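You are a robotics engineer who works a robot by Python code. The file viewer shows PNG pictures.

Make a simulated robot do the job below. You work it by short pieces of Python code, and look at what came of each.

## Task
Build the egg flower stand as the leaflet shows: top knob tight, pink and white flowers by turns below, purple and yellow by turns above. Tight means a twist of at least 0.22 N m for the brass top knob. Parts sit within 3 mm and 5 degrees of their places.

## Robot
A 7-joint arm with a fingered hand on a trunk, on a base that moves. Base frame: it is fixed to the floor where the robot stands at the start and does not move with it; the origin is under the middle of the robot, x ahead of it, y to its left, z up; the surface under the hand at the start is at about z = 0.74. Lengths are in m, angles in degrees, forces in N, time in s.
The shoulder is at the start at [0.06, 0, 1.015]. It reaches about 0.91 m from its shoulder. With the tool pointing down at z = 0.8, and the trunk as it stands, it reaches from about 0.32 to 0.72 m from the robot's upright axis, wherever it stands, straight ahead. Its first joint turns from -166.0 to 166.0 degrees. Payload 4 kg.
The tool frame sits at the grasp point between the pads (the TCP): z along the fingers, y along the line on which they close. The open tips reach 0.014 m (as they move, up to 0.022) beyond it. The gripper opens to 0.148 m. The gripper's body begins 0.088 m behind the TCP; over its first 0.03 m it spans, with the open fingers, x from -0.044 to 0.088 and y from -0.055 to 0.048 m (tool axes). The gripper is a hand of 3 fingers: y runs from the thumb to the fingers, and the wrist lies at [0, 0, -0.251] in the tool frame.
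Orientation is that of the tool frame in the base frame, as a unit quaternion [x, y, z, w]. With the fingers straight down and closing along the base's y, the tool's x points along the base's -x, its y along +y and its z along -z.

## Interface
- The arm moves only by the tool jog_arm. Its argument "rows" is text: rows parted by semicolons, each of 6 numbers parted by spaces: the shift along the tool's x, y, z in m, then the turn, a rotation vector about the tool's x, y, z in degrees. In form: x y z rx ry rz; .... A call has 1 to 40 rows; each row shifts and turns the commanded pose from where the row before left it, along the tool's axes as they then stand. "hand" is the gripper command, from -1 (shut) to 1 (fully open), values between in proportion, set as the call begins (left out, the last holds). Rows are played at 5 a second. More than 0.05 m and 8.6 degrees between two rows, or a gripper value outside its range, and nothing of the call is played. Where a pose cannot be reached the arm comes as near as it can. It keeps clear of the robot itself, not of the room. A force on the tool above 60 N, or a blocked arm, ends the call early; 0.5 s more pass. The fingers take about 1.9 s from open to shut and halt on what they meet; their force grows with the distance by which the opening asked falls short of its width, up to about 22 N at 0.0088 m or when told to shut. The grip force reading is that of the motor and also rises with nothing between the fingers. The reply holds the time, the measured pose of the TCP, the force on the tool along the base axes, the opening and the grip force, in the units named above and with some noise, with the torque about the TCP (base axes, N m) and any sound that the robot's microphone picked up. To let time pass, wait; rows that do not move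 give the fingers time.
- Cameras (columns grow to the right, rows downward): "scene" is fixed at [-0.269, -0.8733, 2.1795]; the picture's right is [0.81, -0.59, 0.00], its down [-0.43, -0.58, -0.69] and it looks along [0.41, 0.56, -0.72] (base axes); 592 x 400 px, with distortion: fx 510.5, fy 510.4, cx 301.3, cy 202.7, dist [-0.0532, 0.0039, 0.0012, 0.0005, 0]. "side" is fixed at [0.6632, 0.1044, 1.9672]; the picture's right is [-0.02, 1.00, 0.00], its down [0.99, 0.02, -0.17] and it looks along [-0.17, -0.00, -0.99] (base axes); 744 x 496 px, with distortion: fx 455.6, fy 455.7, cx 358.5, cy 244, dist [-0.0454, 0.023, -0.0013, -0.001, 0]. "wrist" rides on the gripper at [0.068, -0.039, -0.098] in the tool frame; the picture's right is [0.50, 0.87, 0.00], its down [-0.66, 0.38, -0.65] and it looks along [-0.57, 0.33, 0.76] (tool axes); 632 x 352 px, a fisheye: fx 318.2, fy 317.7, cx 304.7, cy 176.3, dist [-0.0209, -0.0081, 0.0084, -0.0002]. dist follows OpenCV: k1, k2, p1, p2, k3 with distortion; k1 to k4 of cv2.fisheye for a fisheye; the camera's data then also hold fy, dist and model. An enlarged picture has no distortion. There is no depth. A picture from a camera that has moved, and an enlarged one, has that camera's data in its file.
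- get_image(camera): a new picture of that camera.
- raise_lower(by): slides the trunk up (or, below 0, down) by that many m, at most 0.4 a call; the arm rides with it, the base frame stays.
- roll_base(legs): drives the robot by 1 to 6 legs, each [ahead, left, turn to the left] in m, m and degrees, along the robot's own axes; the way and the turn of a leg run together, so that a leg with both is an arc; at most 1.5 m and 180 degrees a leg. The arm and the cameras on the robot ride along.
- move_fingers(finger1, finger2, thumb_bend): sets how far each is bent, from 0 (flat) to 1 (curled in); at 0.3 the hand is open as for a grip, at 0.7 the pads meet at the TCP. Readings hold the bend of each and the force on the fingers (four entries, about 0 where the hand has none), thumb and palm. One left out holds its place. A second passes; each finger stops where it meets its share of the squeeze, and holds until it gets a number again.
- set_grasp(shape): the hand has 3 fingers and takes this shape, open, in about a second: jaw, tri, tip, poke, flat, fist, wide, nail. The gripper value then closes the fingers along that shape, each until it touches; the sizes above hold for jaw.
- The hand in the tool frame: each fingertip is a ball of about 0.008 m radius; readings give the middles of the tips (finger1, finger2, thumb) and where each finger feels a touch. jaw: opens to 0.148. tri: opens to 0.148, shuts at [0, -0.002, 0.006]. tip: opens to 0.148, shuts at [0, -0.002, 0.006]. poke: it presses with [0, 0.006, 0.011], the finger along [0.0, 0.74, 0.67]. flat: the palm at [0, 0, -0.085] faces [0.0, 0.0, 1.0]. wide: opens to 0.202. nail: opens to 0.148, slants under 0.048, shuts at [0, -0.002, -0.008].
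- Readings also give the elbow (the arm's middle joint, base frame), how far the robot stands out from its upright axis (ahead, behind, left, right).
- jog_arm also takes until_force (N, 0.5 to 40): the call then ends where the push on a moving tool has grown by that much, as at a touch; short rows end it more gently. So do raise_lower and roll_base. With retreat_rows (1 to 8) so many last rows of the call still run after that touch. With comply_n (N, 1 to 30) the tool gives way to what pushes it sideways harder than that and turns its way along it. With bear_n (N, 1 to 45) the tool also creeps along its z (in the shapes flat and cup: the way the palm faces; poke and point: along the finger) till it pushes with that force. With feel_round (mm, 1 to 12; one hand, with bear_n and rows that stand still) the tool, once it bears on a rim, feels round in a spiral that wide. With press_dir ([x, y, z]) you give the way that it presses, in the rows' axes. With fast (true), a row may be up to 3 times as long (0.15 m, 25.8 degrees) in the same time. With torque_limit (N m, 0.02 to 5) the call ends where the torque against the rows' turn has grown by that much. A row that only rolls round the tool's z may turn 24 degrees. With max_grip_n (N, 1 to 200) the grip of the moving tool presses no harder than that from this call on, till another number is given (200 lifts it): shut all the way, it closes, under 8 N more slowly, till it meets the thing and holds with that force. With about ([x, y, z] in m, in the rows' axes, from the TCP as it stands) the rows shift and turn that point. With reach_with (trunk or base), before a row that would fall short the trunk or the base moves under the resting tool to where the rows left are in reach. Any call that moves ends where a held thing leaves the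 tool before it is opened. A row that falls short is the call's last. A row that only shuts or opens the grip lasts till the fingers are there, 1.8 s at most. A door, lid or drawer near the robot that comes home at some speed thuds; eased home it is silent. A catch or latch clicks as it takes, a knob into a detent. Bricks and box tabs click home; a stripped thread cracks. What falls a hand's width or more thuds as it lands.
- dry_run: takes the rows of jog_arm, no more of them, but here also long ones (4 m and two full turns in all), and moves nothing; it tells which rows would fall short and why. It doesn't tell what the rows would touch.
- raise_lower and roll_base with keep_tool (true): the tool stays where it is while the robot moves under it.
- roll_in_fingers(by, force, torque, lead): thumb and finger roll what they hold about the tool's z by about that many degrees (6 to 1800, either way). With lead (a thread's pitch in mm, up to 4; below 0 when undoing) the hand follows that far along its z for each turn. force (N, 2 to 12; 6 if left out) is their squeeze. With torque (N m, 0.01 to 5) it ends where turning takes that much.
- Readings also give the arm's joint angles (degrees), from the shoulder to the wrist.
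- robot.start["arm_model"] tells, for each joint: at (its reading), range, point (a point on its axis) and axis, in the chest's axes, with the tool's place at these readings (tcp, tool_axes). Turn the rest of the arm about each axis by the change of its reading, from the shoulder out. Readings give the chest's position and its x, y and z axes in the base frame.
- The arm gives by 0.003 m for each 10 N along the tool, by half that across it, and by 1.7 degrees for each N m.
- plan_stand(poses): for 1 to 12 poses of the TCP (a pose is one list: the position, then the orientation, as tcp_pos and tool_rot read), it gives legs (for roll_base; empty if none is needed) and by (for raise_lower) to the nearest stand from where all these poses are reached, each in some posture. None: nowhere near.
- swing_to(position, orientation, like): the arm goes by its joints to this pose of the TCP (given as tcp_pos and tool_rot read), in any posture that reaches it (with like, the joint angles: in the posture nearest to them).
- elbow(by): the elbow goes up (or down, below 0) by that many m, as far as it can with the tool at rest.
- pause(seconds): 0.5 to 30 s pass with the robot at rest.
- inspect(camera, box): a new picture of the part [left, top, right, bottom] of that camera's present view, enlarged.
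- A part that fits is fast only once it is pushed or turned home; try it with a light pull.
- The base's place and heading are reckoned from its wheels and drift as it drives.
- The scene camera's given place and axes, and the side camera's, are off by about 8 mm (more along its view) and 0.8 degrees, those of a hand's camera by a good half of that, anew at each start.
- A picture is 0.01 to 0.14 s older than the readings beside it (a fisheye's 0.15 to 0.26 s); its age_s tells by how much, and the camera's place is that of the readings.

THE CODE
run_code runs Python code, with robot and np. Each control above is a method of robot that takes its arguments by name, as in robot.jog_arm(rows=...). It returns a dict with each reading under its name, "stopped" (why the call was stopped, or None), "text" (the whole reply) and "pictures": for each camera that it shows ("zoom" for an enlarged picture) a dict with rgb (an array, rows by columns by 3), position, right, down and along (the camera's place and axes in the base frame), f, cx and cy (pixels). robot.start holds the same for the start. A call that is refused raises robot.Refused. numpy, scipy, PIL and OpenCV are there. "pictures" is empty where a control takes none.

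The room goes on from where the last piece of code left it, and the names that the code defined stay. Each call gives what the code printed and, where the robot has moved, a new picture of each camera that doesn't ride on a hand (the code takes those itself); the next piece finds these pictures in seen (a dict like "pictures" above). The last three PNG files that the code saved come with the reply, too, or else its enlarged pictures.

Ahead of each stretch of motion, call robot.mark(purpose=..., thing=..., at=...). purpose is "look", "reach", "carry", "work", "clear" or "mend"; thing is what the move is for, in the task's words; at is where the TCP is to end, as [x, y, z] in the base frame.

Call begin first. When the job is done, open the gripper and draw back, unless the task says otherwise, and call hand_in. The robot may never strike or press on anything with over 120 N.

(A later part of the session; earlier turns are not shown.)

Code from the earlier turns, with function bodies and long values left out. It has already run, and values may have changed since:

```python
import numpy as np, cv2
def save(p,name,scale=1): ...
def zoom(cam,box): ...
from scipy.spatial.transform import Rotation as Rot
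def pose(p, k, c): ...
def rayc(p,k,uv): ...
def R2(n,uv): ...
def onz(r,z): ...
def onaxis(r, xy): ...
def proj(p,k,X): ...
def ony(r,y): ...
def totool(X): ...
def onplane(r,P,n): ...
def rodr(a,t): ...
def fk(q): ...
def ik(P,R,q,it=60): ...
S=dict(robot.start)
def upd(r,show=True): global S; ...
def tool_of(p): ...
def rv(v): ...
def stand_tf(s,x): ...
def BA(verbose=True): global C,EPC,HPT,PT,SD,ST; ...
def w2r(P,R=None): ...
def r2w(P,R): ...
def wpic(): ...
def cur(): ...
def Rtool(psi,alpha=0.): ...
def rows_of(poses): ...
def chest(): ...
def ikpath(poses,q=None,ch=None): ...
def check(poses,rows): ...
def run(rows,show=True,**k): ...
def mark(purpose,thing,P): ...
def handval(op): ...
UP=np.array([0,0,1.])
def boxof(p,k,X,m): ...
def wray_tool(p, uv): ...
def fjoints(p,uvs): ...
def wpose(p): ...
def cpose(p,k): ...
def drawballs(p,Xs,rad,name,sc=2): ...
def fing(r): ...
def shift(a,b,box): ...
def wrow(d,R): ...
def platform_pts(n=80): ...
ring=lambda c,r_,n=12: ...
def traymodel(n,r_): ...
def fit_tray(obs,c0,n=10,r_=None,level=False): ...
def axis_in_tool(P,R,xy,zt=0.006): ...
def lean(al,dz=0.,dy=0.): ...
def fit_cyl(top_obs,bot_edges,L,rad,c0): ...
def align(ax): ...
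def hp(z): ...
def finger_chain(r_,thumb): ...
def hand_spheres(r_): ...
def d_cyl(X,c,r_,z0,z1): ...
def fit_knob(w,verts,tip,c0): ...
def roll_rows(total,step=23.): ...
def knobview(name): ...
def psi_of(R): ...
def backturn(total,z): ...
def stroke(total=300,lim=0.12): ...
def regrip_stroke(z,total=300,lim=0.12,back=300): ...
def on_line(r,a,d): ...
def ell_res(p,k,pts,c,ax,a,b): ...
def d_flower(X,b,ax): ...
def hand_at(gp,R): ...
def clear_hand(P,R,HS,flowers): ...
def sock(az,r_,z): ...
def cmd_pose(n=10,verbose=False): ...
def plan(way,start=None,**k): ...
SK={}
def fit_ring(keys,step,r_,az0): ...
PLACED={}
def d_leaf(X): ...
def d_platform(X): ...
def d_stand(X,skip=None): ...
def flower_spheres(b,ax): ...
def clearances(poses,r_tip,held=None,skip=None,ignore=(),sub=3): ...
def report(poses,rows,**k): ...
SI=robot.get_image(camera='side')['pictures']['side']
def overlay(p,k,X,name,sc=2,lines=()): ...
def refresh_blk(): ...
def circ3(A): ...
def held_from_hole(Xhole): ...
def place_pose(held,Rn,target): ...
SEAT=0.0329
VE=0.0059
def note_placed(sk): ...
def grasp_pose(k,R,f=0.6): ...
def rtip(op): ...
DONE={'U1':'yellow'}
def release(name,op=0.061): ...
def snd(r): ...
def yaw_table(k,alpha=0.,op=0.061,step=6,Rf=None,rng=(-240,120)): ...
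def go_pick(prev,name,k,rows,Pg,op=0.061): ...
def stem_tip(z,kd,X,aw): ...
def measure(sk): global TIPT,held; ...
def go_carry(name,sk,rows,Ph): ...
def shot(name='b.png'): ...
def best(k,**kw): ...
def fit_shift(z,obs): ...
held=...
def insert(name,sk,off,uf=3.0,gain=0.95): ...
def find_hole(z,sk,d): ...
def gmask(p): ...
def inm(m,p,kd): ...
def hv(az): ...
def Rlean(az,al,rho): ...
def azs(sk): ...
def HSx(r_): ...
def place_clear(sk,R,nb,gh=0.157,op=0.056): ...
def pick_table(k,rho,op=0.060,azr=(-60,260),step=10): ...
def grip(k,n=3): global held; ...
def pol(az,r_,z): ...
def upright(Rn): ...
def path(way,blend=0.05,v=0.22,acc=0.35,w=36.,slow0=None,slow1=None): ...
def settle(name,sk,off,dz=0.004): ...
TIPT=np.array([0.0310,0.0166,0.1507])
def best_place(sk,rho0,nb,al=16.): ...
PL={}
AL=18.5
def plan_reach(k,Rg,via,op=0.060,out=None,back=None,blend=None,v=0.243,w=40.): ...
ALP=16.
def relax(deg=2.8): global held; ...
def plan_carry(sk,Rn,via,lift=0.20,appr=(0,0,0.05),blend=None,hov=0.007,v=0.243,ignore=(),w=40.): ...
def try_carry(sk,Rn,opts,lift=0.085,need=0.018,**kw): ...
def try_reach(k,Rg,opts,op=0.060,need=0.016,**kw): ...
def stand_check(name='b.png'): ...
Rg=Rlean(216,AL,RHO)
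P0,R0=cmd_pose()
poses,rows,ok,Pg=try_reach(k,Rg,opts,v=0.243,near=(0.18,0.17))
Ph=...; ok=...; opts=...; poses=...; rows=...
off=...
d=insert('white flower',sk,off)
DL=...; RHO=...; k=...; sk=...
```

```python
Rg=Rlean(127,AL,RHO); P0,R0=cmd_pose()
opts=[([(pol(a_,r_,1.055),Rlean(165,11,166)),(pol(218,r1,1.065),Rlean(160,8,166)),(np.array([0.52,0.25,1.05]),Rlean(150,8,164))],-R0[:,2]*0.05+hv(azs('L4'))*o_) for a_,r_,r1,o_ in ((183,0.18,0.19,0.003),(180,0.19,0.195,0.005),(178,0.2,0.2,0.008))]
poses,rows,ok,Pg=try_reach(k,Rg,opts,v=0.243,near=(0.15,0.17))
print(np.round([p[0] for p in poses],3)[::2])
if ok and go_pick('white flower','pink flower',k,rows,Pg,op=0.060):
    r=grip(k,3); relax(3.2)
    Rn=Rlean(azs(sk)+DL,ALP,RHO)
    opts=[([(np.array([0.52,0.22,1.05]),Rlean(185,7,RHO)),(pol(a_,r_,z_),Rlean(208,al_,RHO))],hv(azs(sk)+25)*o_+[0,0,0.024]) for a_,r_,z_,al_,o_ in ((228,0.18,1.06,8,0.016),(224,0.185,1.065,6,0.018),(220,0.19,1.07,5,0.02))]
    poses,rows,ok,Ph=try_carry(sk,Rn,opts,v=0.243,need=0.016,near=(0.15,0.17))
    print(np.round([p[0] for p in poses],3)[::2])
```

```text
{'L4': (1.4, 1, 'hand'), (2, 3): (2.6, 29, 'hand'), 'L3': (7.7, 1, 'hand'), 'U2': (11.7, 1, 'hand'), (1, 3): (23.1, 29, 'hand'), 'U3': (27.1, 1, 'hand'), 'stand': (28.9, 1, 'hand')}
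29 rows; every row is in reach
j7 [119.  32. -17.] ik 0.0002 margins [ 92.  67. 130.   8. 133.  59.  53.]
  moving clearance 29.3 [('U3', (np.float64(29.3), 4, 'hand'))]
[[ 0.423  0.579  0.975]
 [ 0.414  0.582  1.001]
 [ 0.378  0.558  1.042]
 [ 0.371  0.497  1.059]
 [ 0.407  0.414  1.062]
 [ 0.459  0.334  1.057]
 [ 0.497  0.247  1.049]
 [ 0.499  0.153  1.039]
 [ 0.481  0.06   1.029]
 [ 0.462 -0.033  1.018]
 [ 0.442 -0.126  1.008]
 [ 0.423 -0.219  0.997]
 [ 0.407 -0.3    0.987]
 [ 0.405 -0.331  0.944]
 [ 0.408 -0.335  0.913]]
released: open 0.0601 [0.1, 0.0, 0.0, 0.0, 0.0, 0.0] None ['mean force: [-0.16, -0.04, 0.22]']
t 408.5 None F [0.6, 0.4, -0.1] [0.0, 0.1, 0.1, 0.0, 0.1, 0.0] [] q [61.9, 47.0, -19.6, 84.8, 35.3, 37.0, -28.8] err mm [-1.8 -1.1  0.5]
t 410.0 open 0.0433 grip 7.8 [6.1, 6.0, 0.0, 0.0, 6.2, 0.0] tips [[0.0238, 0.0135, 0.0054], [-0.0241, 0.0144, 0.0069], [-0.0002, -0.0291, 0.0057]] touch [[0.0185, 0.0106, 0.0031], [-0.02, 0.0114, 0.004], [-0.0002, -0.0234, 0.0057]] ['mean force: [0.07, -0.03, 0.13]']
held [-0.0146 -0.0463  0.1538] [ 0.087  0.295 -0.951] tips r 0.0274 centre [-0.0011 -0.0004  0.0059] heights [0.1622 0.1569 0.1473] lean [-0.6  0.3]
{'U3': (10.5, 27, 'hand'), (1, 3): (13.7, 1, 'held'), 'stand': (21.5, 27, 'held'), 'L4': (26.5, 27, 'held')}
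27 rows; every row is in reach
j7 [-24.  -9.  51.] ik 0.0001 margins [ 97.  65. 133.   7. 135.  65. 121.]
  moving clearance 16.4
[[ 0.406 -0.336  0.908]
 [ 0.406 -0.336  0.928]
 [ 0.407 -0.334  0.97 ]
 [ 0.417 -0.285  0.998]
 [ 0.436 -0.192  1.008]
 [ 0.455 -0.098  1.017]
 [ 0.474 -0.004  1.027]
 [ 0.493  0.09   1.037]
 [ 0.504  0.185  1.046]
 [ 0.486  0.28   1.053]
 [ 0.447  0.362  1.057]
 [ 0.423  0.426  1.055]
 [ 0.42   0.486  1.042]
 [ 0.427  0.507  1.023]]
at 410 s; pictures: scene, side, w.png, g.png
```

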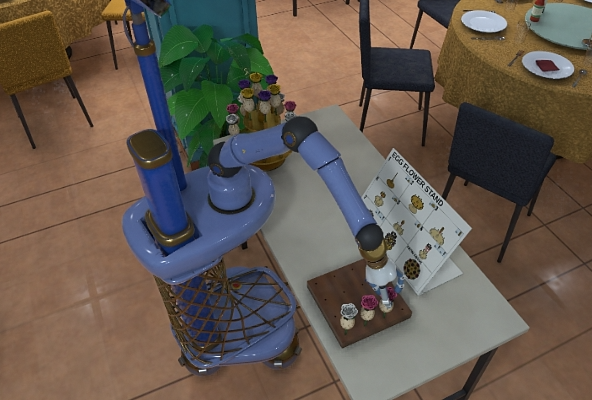

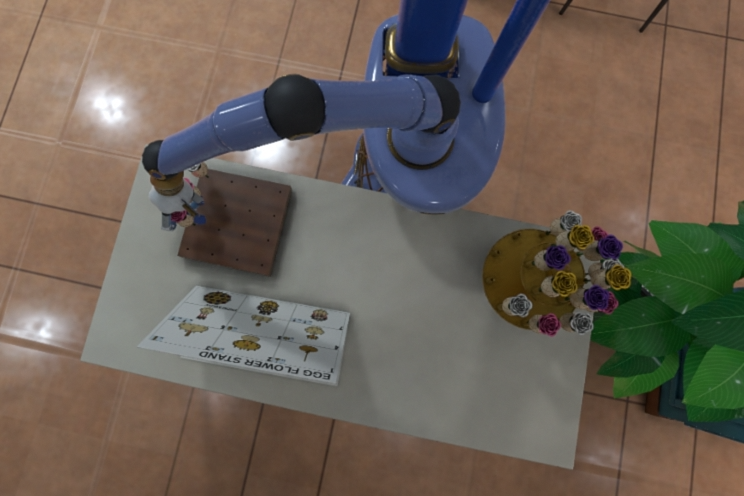

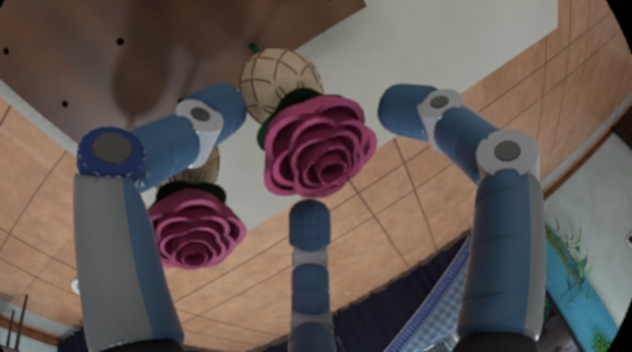

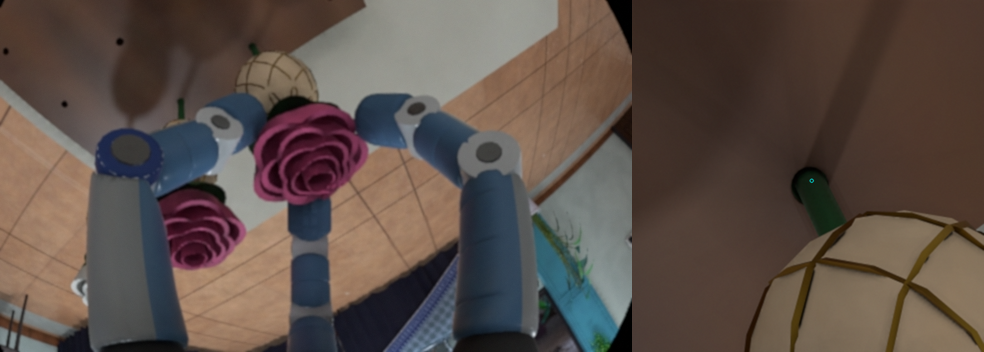

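```python
if ok: off=go_carry('pink flower',sk,rows,Ph)
```

```text
t 416.0 None [4.4, 6.1, 0.0, 0.0, 6.5, 0.0] ['mean force: [-0.24, 0.28, -0.8]'] q [0.4, -5.4, 55.1, 136.3, -3.4, 33.7, 44.2]
side tri: dz -2.3 res 0.8 angle 42
wrist+side hole [-1.8 -2.3  0. ] score 22.9 tip moved [-5.2 -0.1  2. ] tool [-0.017  -0.0369  0.1525] OFFSET mm [ 0.6 -3.   6. ] lean [-0.6  2. ] meas-cmd [-2.3  0.6  0.6]
at 416 s; pictures: scene, side, m.png
```

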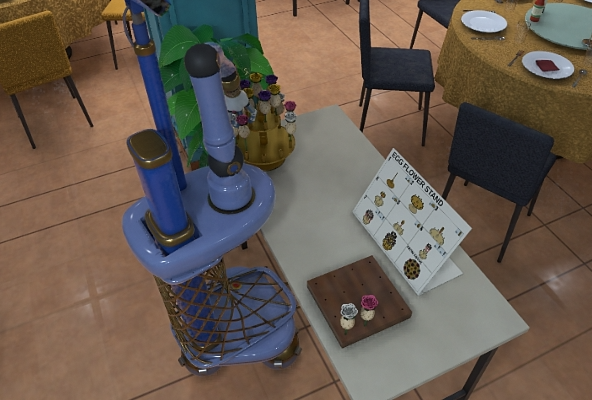

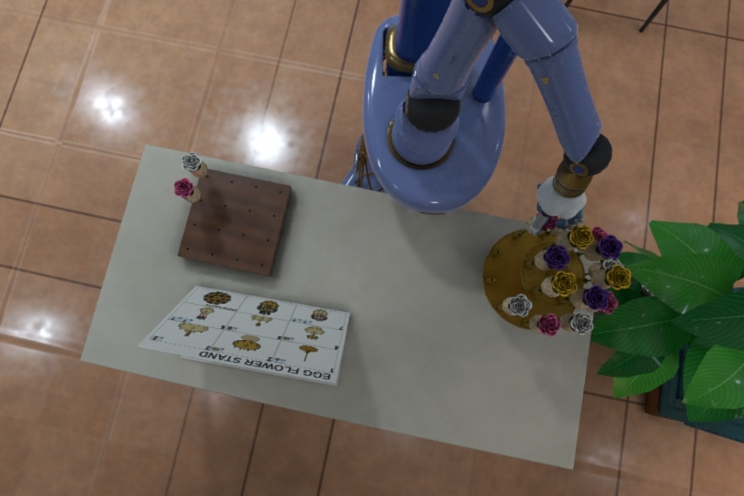

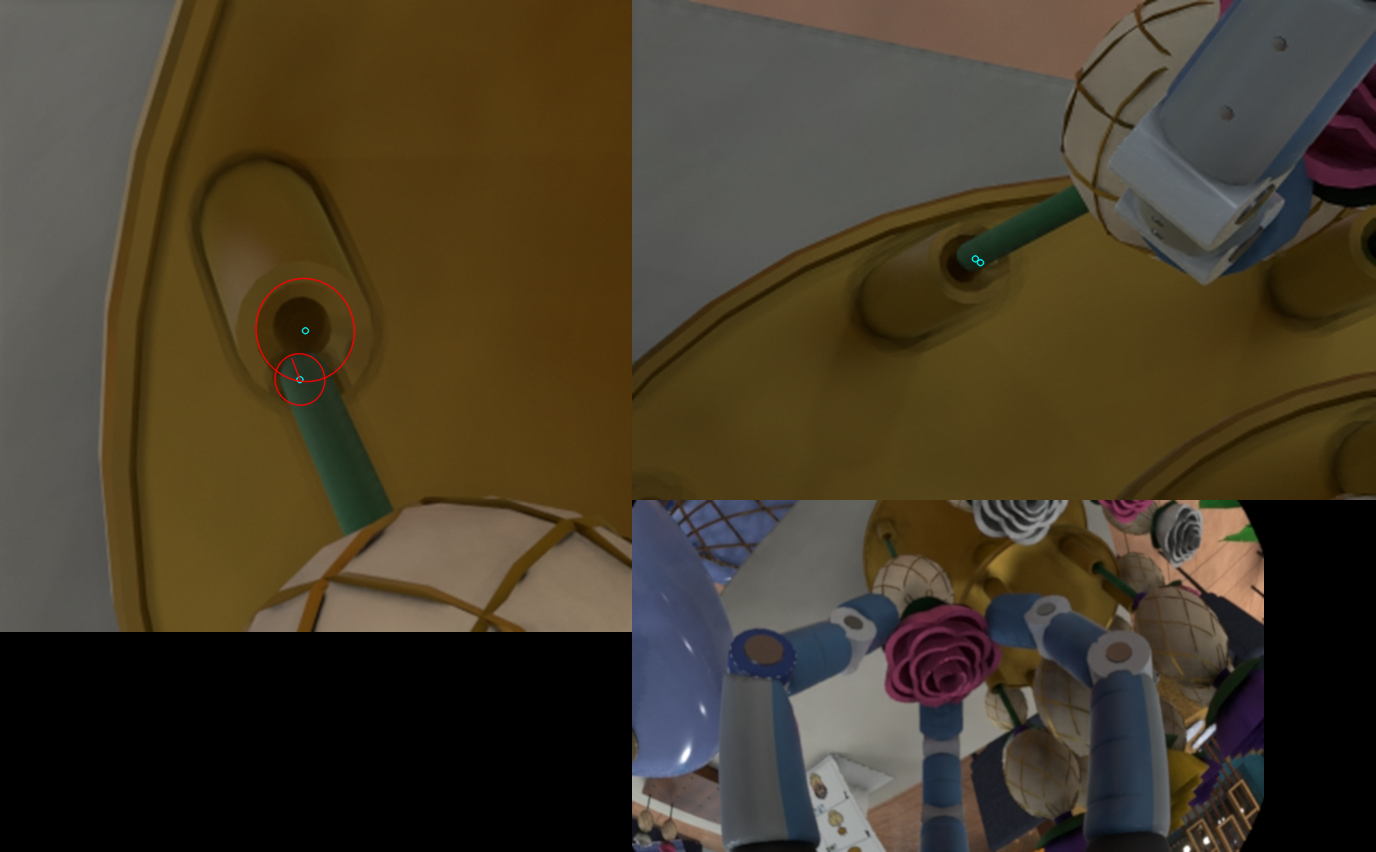

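```python
def insert(name,sk,off,uf=3.0,gain=0.95,rg=1.0):
    Pc,Rc=cmd_pose(); P,R=cur(); Rm=Rot.from_matrix([R,Rc]).mean().as_matrix(); tot=off[2]+SEAT; c=-gain*np.r_[off[:2],0]
    A=align(Rm@held[1]); dv=Rot.from_matrix(A).as_rotvec()*rg
    if np.linalg.norm(dv)<np.radians(0.6): dv=dv*0
    tip0=Pc+Rc@TIPT; big=np.linalg.norm(c)>0.003 or np.linalg.norm(dv)>0.02
    fz=[(0.75,0.0012),(1,0.0035),(1,0.0075)] if big else [(0.7,0.003),(1,0.007)]
    z0=fz[-1][1]; left=tot-z0-0.004; n=int(np.ceil(left/0.005)); fz+=[(1,z0+left*(i+1)/n) for i in range(n)]+[(1,tot-0.004+0.003*(i+1)) for i in range(3)]
    ps=[(Pc,Rc)]
    for f,dz in fz:
        Rn=rv(dv*f)@Rc; ps.append((tip0+c*f-[0,0,dz]-Rn@TIPT,Rn))
    assert report(ps[:-1],rows_of(ps),r_tip=0.0283,skip=sk)
    mark('carry',name,ps[-1][0]+[0,0,0.005]); r=run(rows_of(ps),show=False,until_force=uf)
    P2,R2_=cmd_pose(); d=P2+R2_@TIPT-tip0+off; print('t',r['time'],(r['stopped'] or 'no stop')[:20],'of',len(fz),'| F',r['ft_force'],'tip centre vs socket top mm',(d*1000).round(1),'by camera',((cur()[0]+cur()[1]@TIPT-SK[sk])*1000).round(1),r['finger forces'],snd(r))
    return d
TIPT=TIPT+held[1]*0.0012; off=np.array([0.0002,-0.0026,0.0072])
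d=insert('pink flower',sk,off,rg=0.75); save(wpic(),'w.png',1); print(S['joint angles'])
if d[2]<-0.027:
    note_placed(sk); DONE[sk]='pink'
    k=(0,3); sk='L6'; DL,RHO=PL[sk]; print(DL,RHO,pick_table(k,RHO))
```

```text
{'L4': (9.0, 11, 'hand'), 'U3': (9.7, 2, 'hand'), 'stand': (25.5, 11, 'hand')}
12 rows; every row is in reach
t 418.9 stopped in row 12: t of 12 | F [-1.2, -0.4, -0.5] tip centre vs socket top mm [  0.8  -0.3 -32.6] by camera [  0.2  -3.1 -33.5] [3.9, 5.3, 0.0, 0.0, 6.5, 0.0] []
[0.0, 2.9, 55.9, 140.3, -17.6, 24.9, 57.4]
0 162 [(-60, 19), (-50, 26), (-40, 17), (-30, 8), (-20, 0), (-10, -7), (0, -11), (10, -12), (20, -8), (30, -2), (40, 6), (50, 14), (60, 23), (70, 26), (80, 19), (90, 13), (100, 8), (110, 5), (120, 2), (130, 2), (140, 4), (150, 7), (160, 12), (170, 18), (180, 24), (190, 27), (200, 21), (210, 15), (220, 8), (230, 2), (240, -2), (250, -4)]
at 419 s; pictures: scene, side, w.png
```

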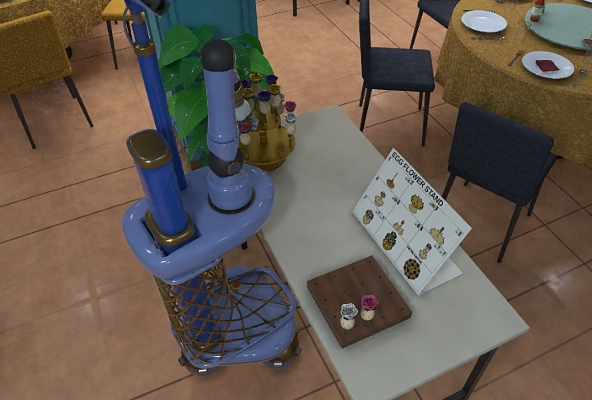

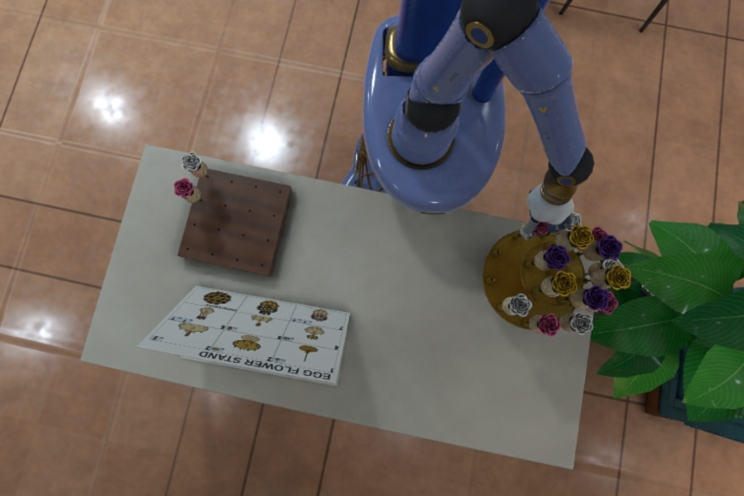

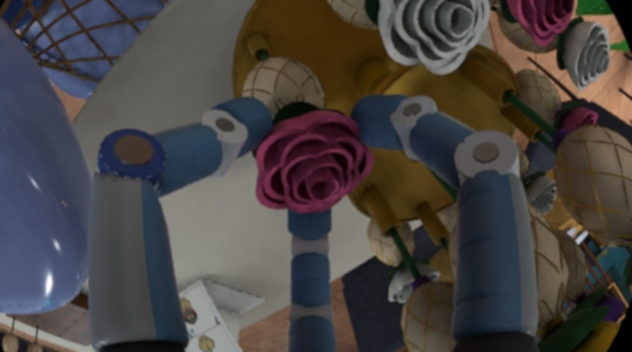

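```python
def best_place2(sk,rho0,nb,als=(15,18,21)):
    res=[]
    for al in als:
      for dl in range(-24,25,6):
        for rho in range(rho0-30,rho0+31,6):
            c=place_clear(sk,Rlean(azs(sk)+dl,al,rho),nb,gh=0.156); res.append((round(min(c[0],c[1]+1,c[3]+2,c[4]+4)-0.02*abs(rho-rho0)-0.02*abs(dl)-0.1*(al-15),2),al,dl,rho,c))
    return sorted(res)[::-1][:3]
print('L7 last',best_place2('L7',180,['L6','L8'])); print('L6 last',best_place2('L6',180,['L5','L7'])); print('L7 first',best_place2('L7',180,['L8'],als=(16,)))
```

```text
L7 last [(7.2, 21, 24, 174, [11.1, 11.5, 27.5, 8.0, 4.4]), (6.82, 21, 18, 186, [8.6, 7.3, 27.3, 7.5, 3.9]), (6.72, 21, 18, 174, [14.9, 16.8, 30.2, 7.2, 3.8])]
L6 last [(8.88, 21, -12, 156, [11.6, 9.7, 25.7, 9.9, 6.2]), (8.5, 21, -24, 174, [10.6, 8.7, 28.4, 9.5, 6.1]), (8.08, 21, -6, 150, [11.2, 11.0, 25.9, 8.7, 5.4])]
L7 first [(11.48, 16, -12, 204, [12.8, 11.3, 31.3, 10.8, 8.3]), (10.92, 16, -6, 198, [12.9, 11.8, 30.9, 10.2, 7.5]), (10.74, 16, -18, 210, [12.7, 10.8, 31.6, 11.4, 9.0])]
at 419 s; pictures: none, as the robot has not moved
```

```python
Rg=Rlean(188,AL,RHO); P0,R0=cmd_pose()
opts=[([(pol(a_,r_,z_),Rlean(208,al_,162)),(np.array([0.52,0.21,1.05]),Rlean(200,7,162))],-R0[:,2]*0.052) for a_,r_,z_,al_ in ((226,0.185,1.06,8),(222,0.19,1.065,6),(218,0.195,1.07,5))]
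poses,rows,ok,Pg=try_reach(k,Rg,opts,v=0.243,near=(0.12,0.17))
print(np.round([p[0] for p in poses],3)[::2])
if ok and go_pick('pink flower','white flower',k,rows,Pg,op=0.060):
    r=grip(k,3); relax(3.2)
    Rn=Rlean(azs(sk)+DL,ALP,RHO)
    opts=[([(np.array([0.47,0.05,1.03]),Rlean(212,10,RHO)),(pol(a_,r_,z_),Rlean(240,al_,RHO))],hv(azs(sk)+20)*o_+[0,0,0.024]) for a_,r_,z_,al_,o_ in ((262,0.22,1.055,9,0.016),(258,0.22,1.06,7,0.018),(254,0.21,1.065,5,0.02))]
    poses,rows,ok,Ph=try_carry(sk,Rn,opts,v=0.243,need=0.016,near=(0.12,0.17))
    print(np.round([p[0] for p in poses],3)[::2])
```

```text
{(0, 3): (2.5, 27, 'hand'), 'L5': (3.7, 1, 'hand'), 'L4': (7.9, 1, 'hand'), 'U3': (12.9, 1, 'hand'), 'stand': (24.3, 1, 'hand'), (1, 3): (28.6, 27, 'hand')}
27 rows; every row is in reach
j7 [ 54. -59. -95.] ik 0.0002 margins [ 73.  64. 118.   6. 140.  47.  77.]
  moving clearance 18.8 [('U3', (np.float64(18.8), 1, 'hand'))]
[[ 0.43   0.507  0.976]
 [ 0.425  0.503  1.003]
 [ 0.415  0.461  1.042]
 [ 0.429  0.389  1.055]
 [ 0.47   0.303  1.054]
 [ 0.493  0.211  1.048]
 [ 0.474  0.118  1.039]
 [ 0.433  0.033  1.028]
 [ 0.39  -0.052  1.017]
 [ 0.348 -0.138  1.007]
 [ 0.306 -0.223  0.996]
 [ 0.273 -0.291  0.986]
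 [ 0.268 -0.313  0.944]
 [ 0.273 -0.312  0.913]]
released: open 0.0591 [0.0, 0.1, 0.0, 0.0, 0.0, 0.0] None ['mean force: [-0.3, 0.16, -0.34]']
t 425.8 None F [0.2, 0.4, -0.5] [0.0, 0.0, 0.1, 0.0, 0.0, 0.1] [] q [74.2, 54.6, -31.2, 74.8, 47.0, 68.6, -108.0] err mm [-0.4  1.  -0.7]
t 427.6 open 0.041 grip 7.6 [7.5, 7.2, 0.0, 0.0, 5.5, 0.1] tips [[0.0263, 0.0136, 0.0062], [-0.0259, 0.0141, 0.0062], [-0.0003, -0.0259, 0.0054]] touch [[0.0213, 0.0126, 0.0049], [-0.0213, 0.0133, 0.0045], [-0.0001, -0.0206, 0.0064]] ['mean force: [-0.03, -0.04, 0.01]']
held [-0.0165 -0.0494  0.1518] [ 0.104  0.339 -0.935] tips r 0.0278 centre [-0.0004  0.0031  0.0068] heights [0.1619 0.1567 0.1465] lean [ 2.5 -0. ]
{'U4': (17.2, 26, 'held'), (1, 3): (18.6, 1, 'held'), 'U3': (21.1, 26, 'hand'), 'stand': (21.7, 26, 'held'), 'L5': (26.5, 26, 'held')}
26 rows; every row is in reach
j7 [-100.  -75.  -17.] ik 0.0001 margins [ 75.  67. 134.   6. 132.  47.  72.]
  moving clearance 19.8
[[ 0.274 -0.312  0.907]
 [ 0.274 -0.312  0.927]
 [ 0.274 -0.311  0.967]
 [ 0.296 -0.271  0.997]
 [ 0.34  -0.19   1.005]
 [ 0.385 -0.107  1.014]
 [ 0.429 -0.024  1.022]
 [ 0.463  0.064  1.031]
 [ 0.484  0.156  1.039]
 [ 0.495  0.249  1.047]
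 [ 0.497  0.337  1.051]
 [ 0.481  0.401  1.046]
 [ 0.471  0.441  1.03 ]
 [ 0.472  0.451  1.017]]
at 428 s; pictures: scene, side, w.png, g.png
```

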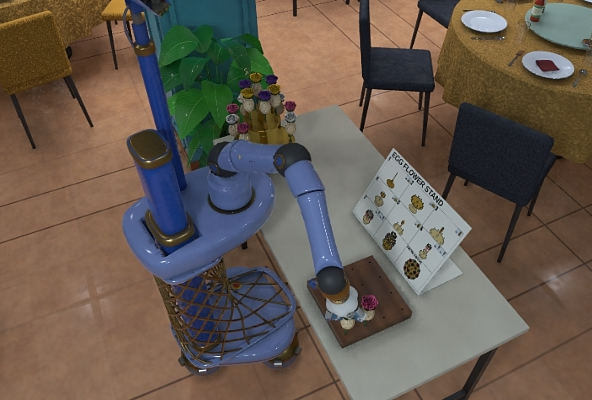

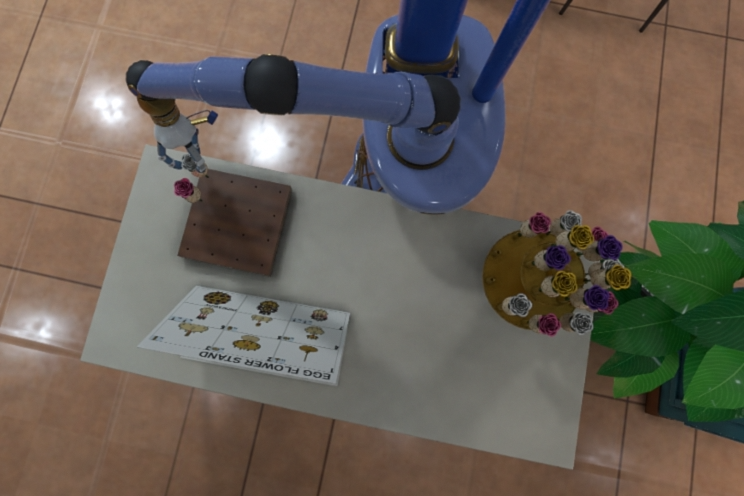

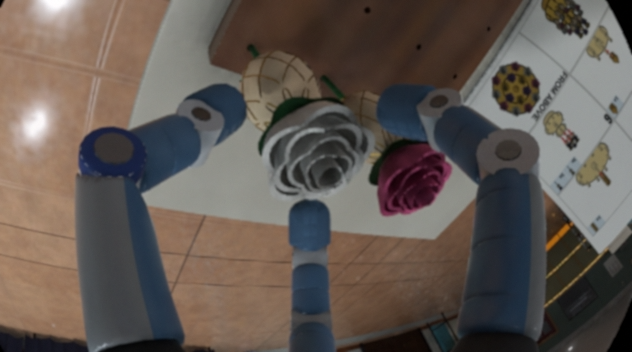

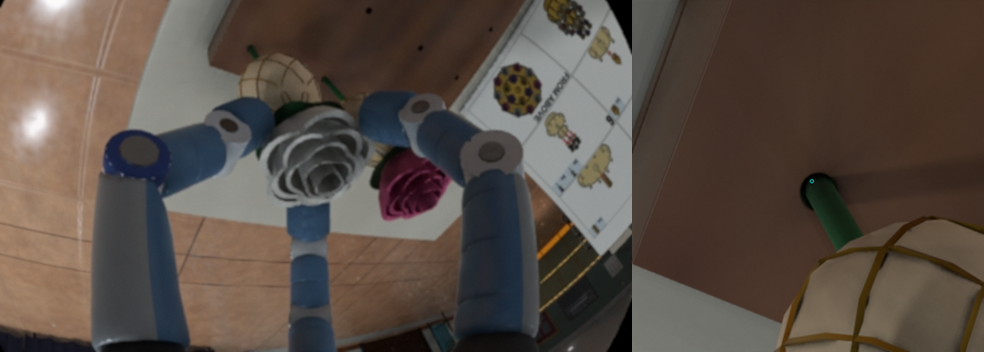

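```python
if ok: off=go_carry('white flower',sk,rows,Ph)
```

```text
t 433.4 None [7.7, 8.2, 0.1, 0.0, 3.3, 0.0] ['mean force: [-0.29, 0.11, -0.47]'] q [-11.0, -7.9, 22.2, 141.0, 18.7, 31.4, -20.9]
side tri: dz -2.8 res 0.1 angle 34
wrist+side hole [ 0.5 -0.6  0. ] score 15.2 tip moved [ 0.2 -0.4  2.9] tool [-0.0134 -0.0402  0.1519] OFFSET mm [-2.2  0.9  7.6] lean [-0.1 -0.1] meas-cmd [-1.2 -0.3  1.9]
at 433 s; pictures: scene, side, m.png
```

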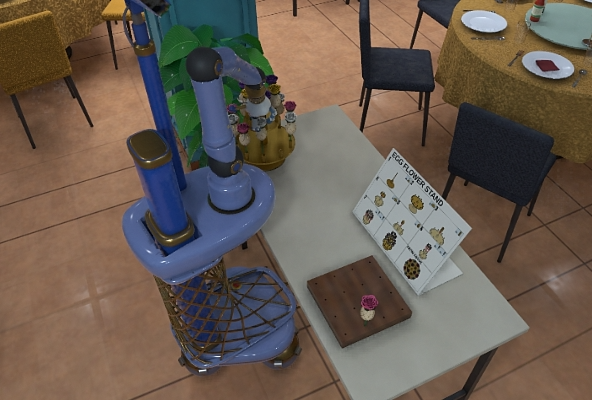

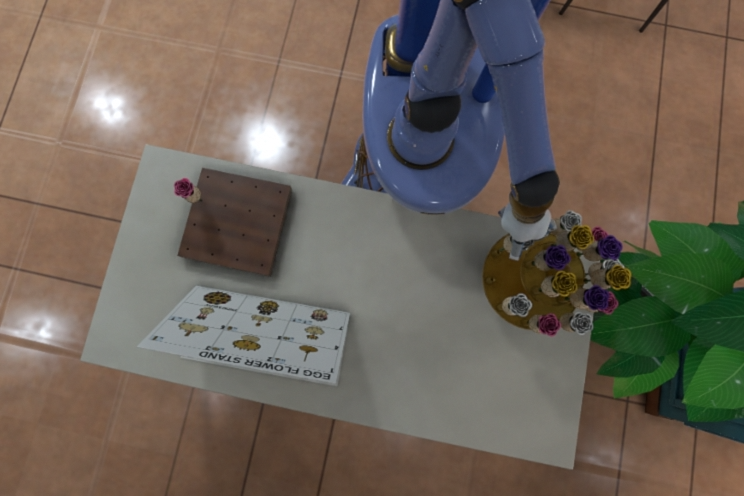

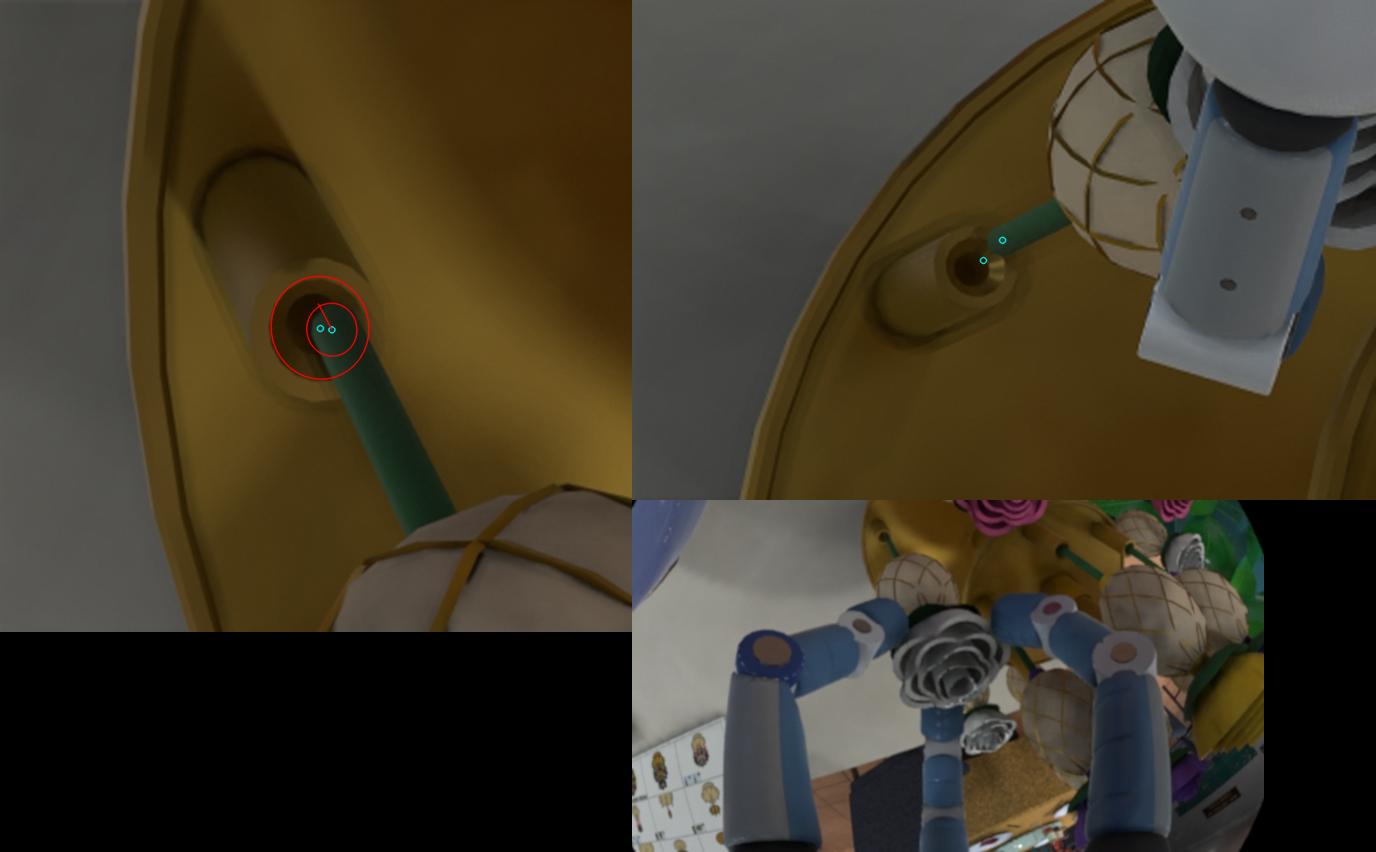

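```python
TIPT=TIPT+held[1]*0.0017; off=np.array([-0.0029,0.0013,0.0093])
d=insert('white flower',sk,off); save(wpic(),'w.png',1); print(S['joint angles']); stand_check()
if d[2]<-0.027:
    note_placed(sk); DONE[sk]='white'
```

```text
{'L5': (11.5, 12, 'hand'), 'U3': (18.5, 9, 'hand'), 'U4': (22.3, 8, 'hand')}
13 rows; every row is in reach
t 436.5 stopped in row 13: t of 13 | F [0.3, -0.3, -0.7] tip centre vs socket top mm [  0.2  -0.2 -32.2] by camera [  2.4  -1.8 -33.1] [7.9, 8.3, 0.0, 0.0, 2.8, 0.2] []
[-11.4, -0.8, 22.5, 144.0, 18.7, 21.5, -22.1]
at 437 s; pictures: scene, side, w.png, b.png
```

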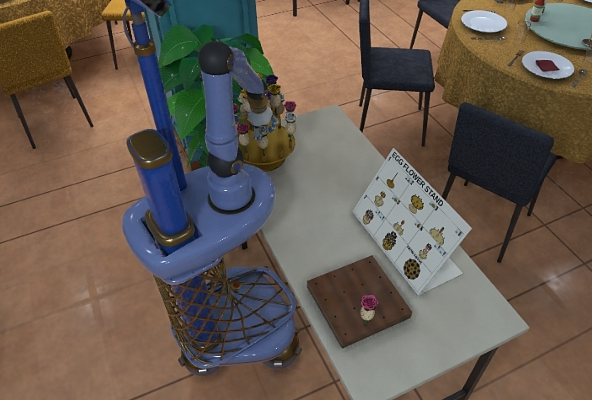

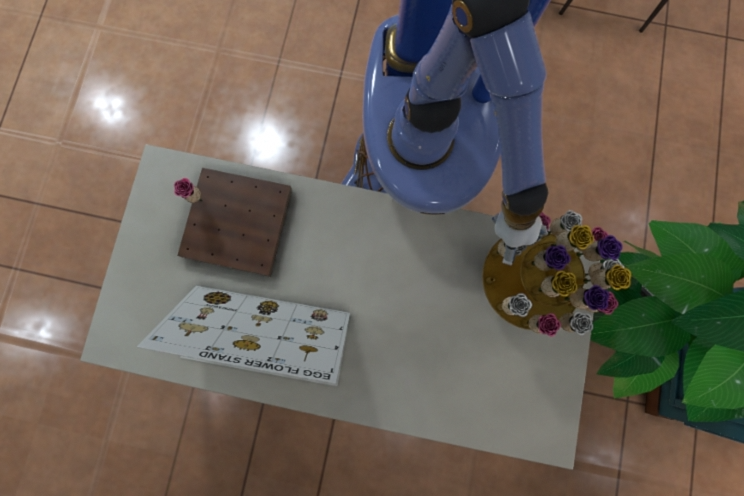

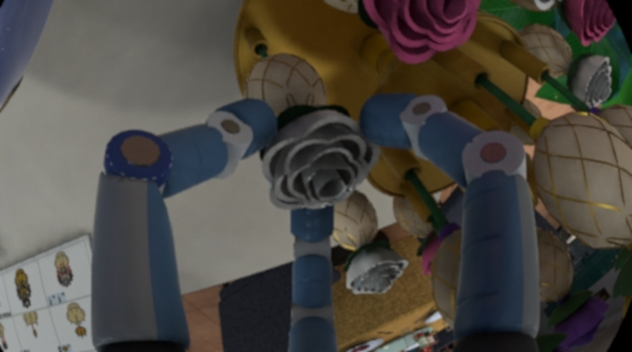

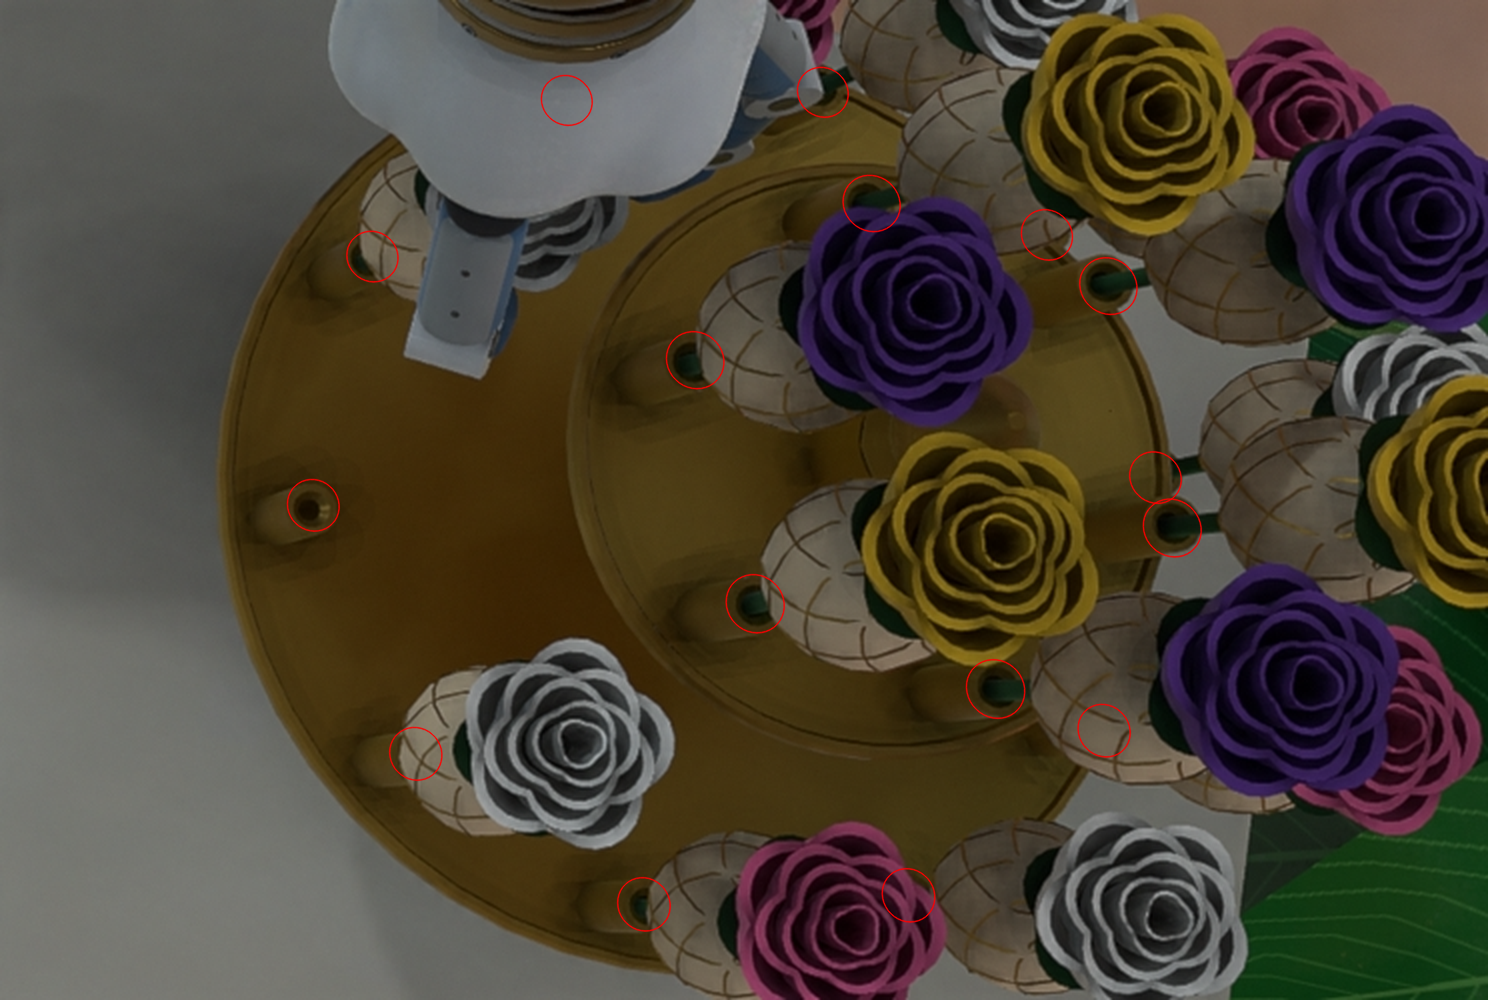

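```python
k=(1,3); sk='L7'; DL,RHO=18,176; AL=21.; GH=0.157
Rg=Rlean(198,AL,RHO); P0,R0=cmd_pose()
opts=[([(pol(a_,r_,z_),Rlean(236,al_,164))],-R0[:,2]*0.052) for a_,r_,z_,al_ in ((262,0.24,1.055,9),(258,0.23,1.06,7),(254,0.22,1.065,5))]
poses,rows,ok,Pg=try_reach(k,Rg,opts,v=0.243,near=(0.10,0.17))
print(np.round([p[0] for p in poses],3)[::2])
if ok and go_pick('white flower','pink flower',k,rows,Pg,op=0.060):
    r=grip(k,3); relax(3.4)
    Rn=Rlean(azs(sk)+DL,18,RHO)
    opts=[([(pol(a_,r_,z_),Rlean(282,al_,RHO))],hv(azs(sk)+3)*o_+[0,0,0.024]) for a_,r_,z_,al_,o_ in ((272,0.25,1.045,16,0.018),(275,0.24,1.05,15,0.02),(278,0.23,1.055,14,0.022))]
    poses,rows,ok,Ph=try_carry(sk,Rn,opts,v=0.243,need=0.016,near=(0.12,0.17))
    print(np.round([p[0] for p in poses],3)[::2])
```

```text
{'L6': (1.3, 1, 'hand'), (1, 3): (3.1, 25, 'hand'), 'L5': (11.0, 1, 'hand'), 'U3': (16.9, 1, 'hand'), 'U4': (24.5, 1, 'hand')}
25 rows; every row is in reach
j7 [ -22. -103. -108.] ik 0.0002 margins [ 75.  62. 135.   3. 144.  42.  61.]
  moving clearance 30 []
[[ 0.474  0.45   0.975]
 [ 0.469  0.443  1.001]
 [ 0.477  0.399  1.034]
 [ 0.492  0.319  1.047]
 [ 0.479  0.225  1.045]
 [ 0.455  0.133  1.036]
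 [ 0.43   0.042  1.026]
 [ 0.404 -0.05   1.016]
 [ 0.379 -0.141  1.006]
 [ 0.354 -0.233  0.996]
 [ 0.334 -0.306  0.986]
 [ 0.335 -0.327  0.944]
 [ 0.34  -0.326  0.914]]
released: open 0.0597 [0.0, 0.1, 0.0, 0.1, 0.1, 0.0] None ['mean force: [-0.21, 0.04, -0.22]']
t 443.1 None F [-0.5, -0.5, -0.1] [0.0, 0.1, 0.1, 0.1, 0.0, 0.1] [] q [69.3, 60.8, -34.5, 63.5, 51.4, 76.9, -123.5] err mm [0.1 1.1 1.4]
t 444.7 open 0.0425 grip 8.1 [6.3, 6.4, 0.0, 0.0, 6.4, 0.0] tips [[0.0261, 0.0153, 0.005], [-0.0248, 0.0139, 0.0058], [-0.0004, -0.0283, 0.0062]] touch [[0.0226, 0.0111, 0.0058], [-0.0205, 0.0114, 0.0054], [0.0011, -0.0228, 0.007]] ['mean force: [-0.12, 0.02, 0.21]']
held [-0.0048 -0.0593  0.1504] [ 0.035  0.391 -0.92 ] tips r 0.0278 centre [0.0007 0.0019 0.0063] heights [0.164  0.1609 0.1449] lean [2.  0.9]
{'U5': (15.0, 25, 'hand'), 'U4': (21.2, 25, 'held'), 'stand': (21.7, 25, 'held'), 'L8': (26.3, 25, 'held'), 'L6': (26.5, 25, 'held')}
25 rows; every row is in reach
j7 [-114. -125. -103.] ik 0.0002 margins [ 76.  61. 130.  18. 135.  41.  47.]
  moving clearance 30
[[ 0.342 -0.326  0.908]
 [ 0.342 -0.326  0.928]
 [ 0.342 -0.324  0.969]
 [ 0.357 -0.277  0.997]
 [ 0.387 -0.188  1.004]
 [ 0.416 -0.096  1.012]
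 [ 0.446 -0.005  1.019]
 [ 0.476  0.086  1.027]
 [ 0.506  0.177  1.035]
 [ 0.533  0.269  1.041]
 [ 0.546  0.344  1.044]
 [ 0.547  0.405  1.039]
 [ 0.546  0.429  1.023]]
at 445 s; pictures: scene, side, w.png, g.png
```

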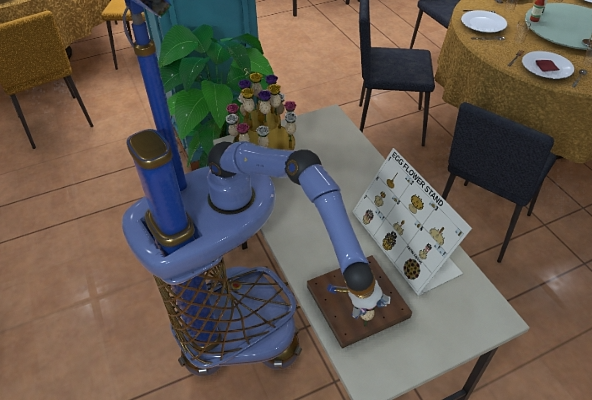

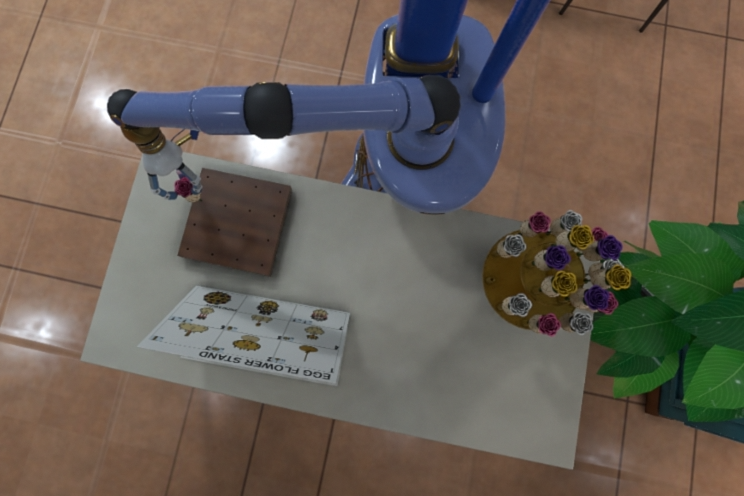

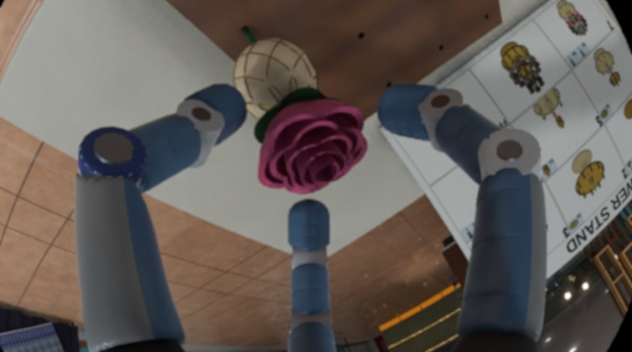

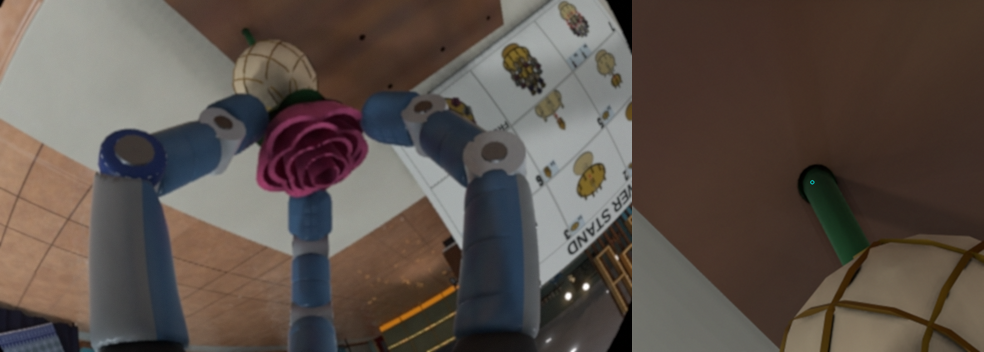

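```python
X=np.array([PLACED[k_][0]+UP*0.172 for k_ in ('L6','L8','U4','U5')]+[SK['L7']]); za=zoom('side',boxof(SI,'side',X,16))
print(overlay(za,'side',X,'b.png').round(0))
```

```text
[[ 604.  171.]
 [ 666.  826.]
 [1065.  296.]
 [1149.  621.]
 [ 334.  559.]]
at 445 s; pictures: b.png
```

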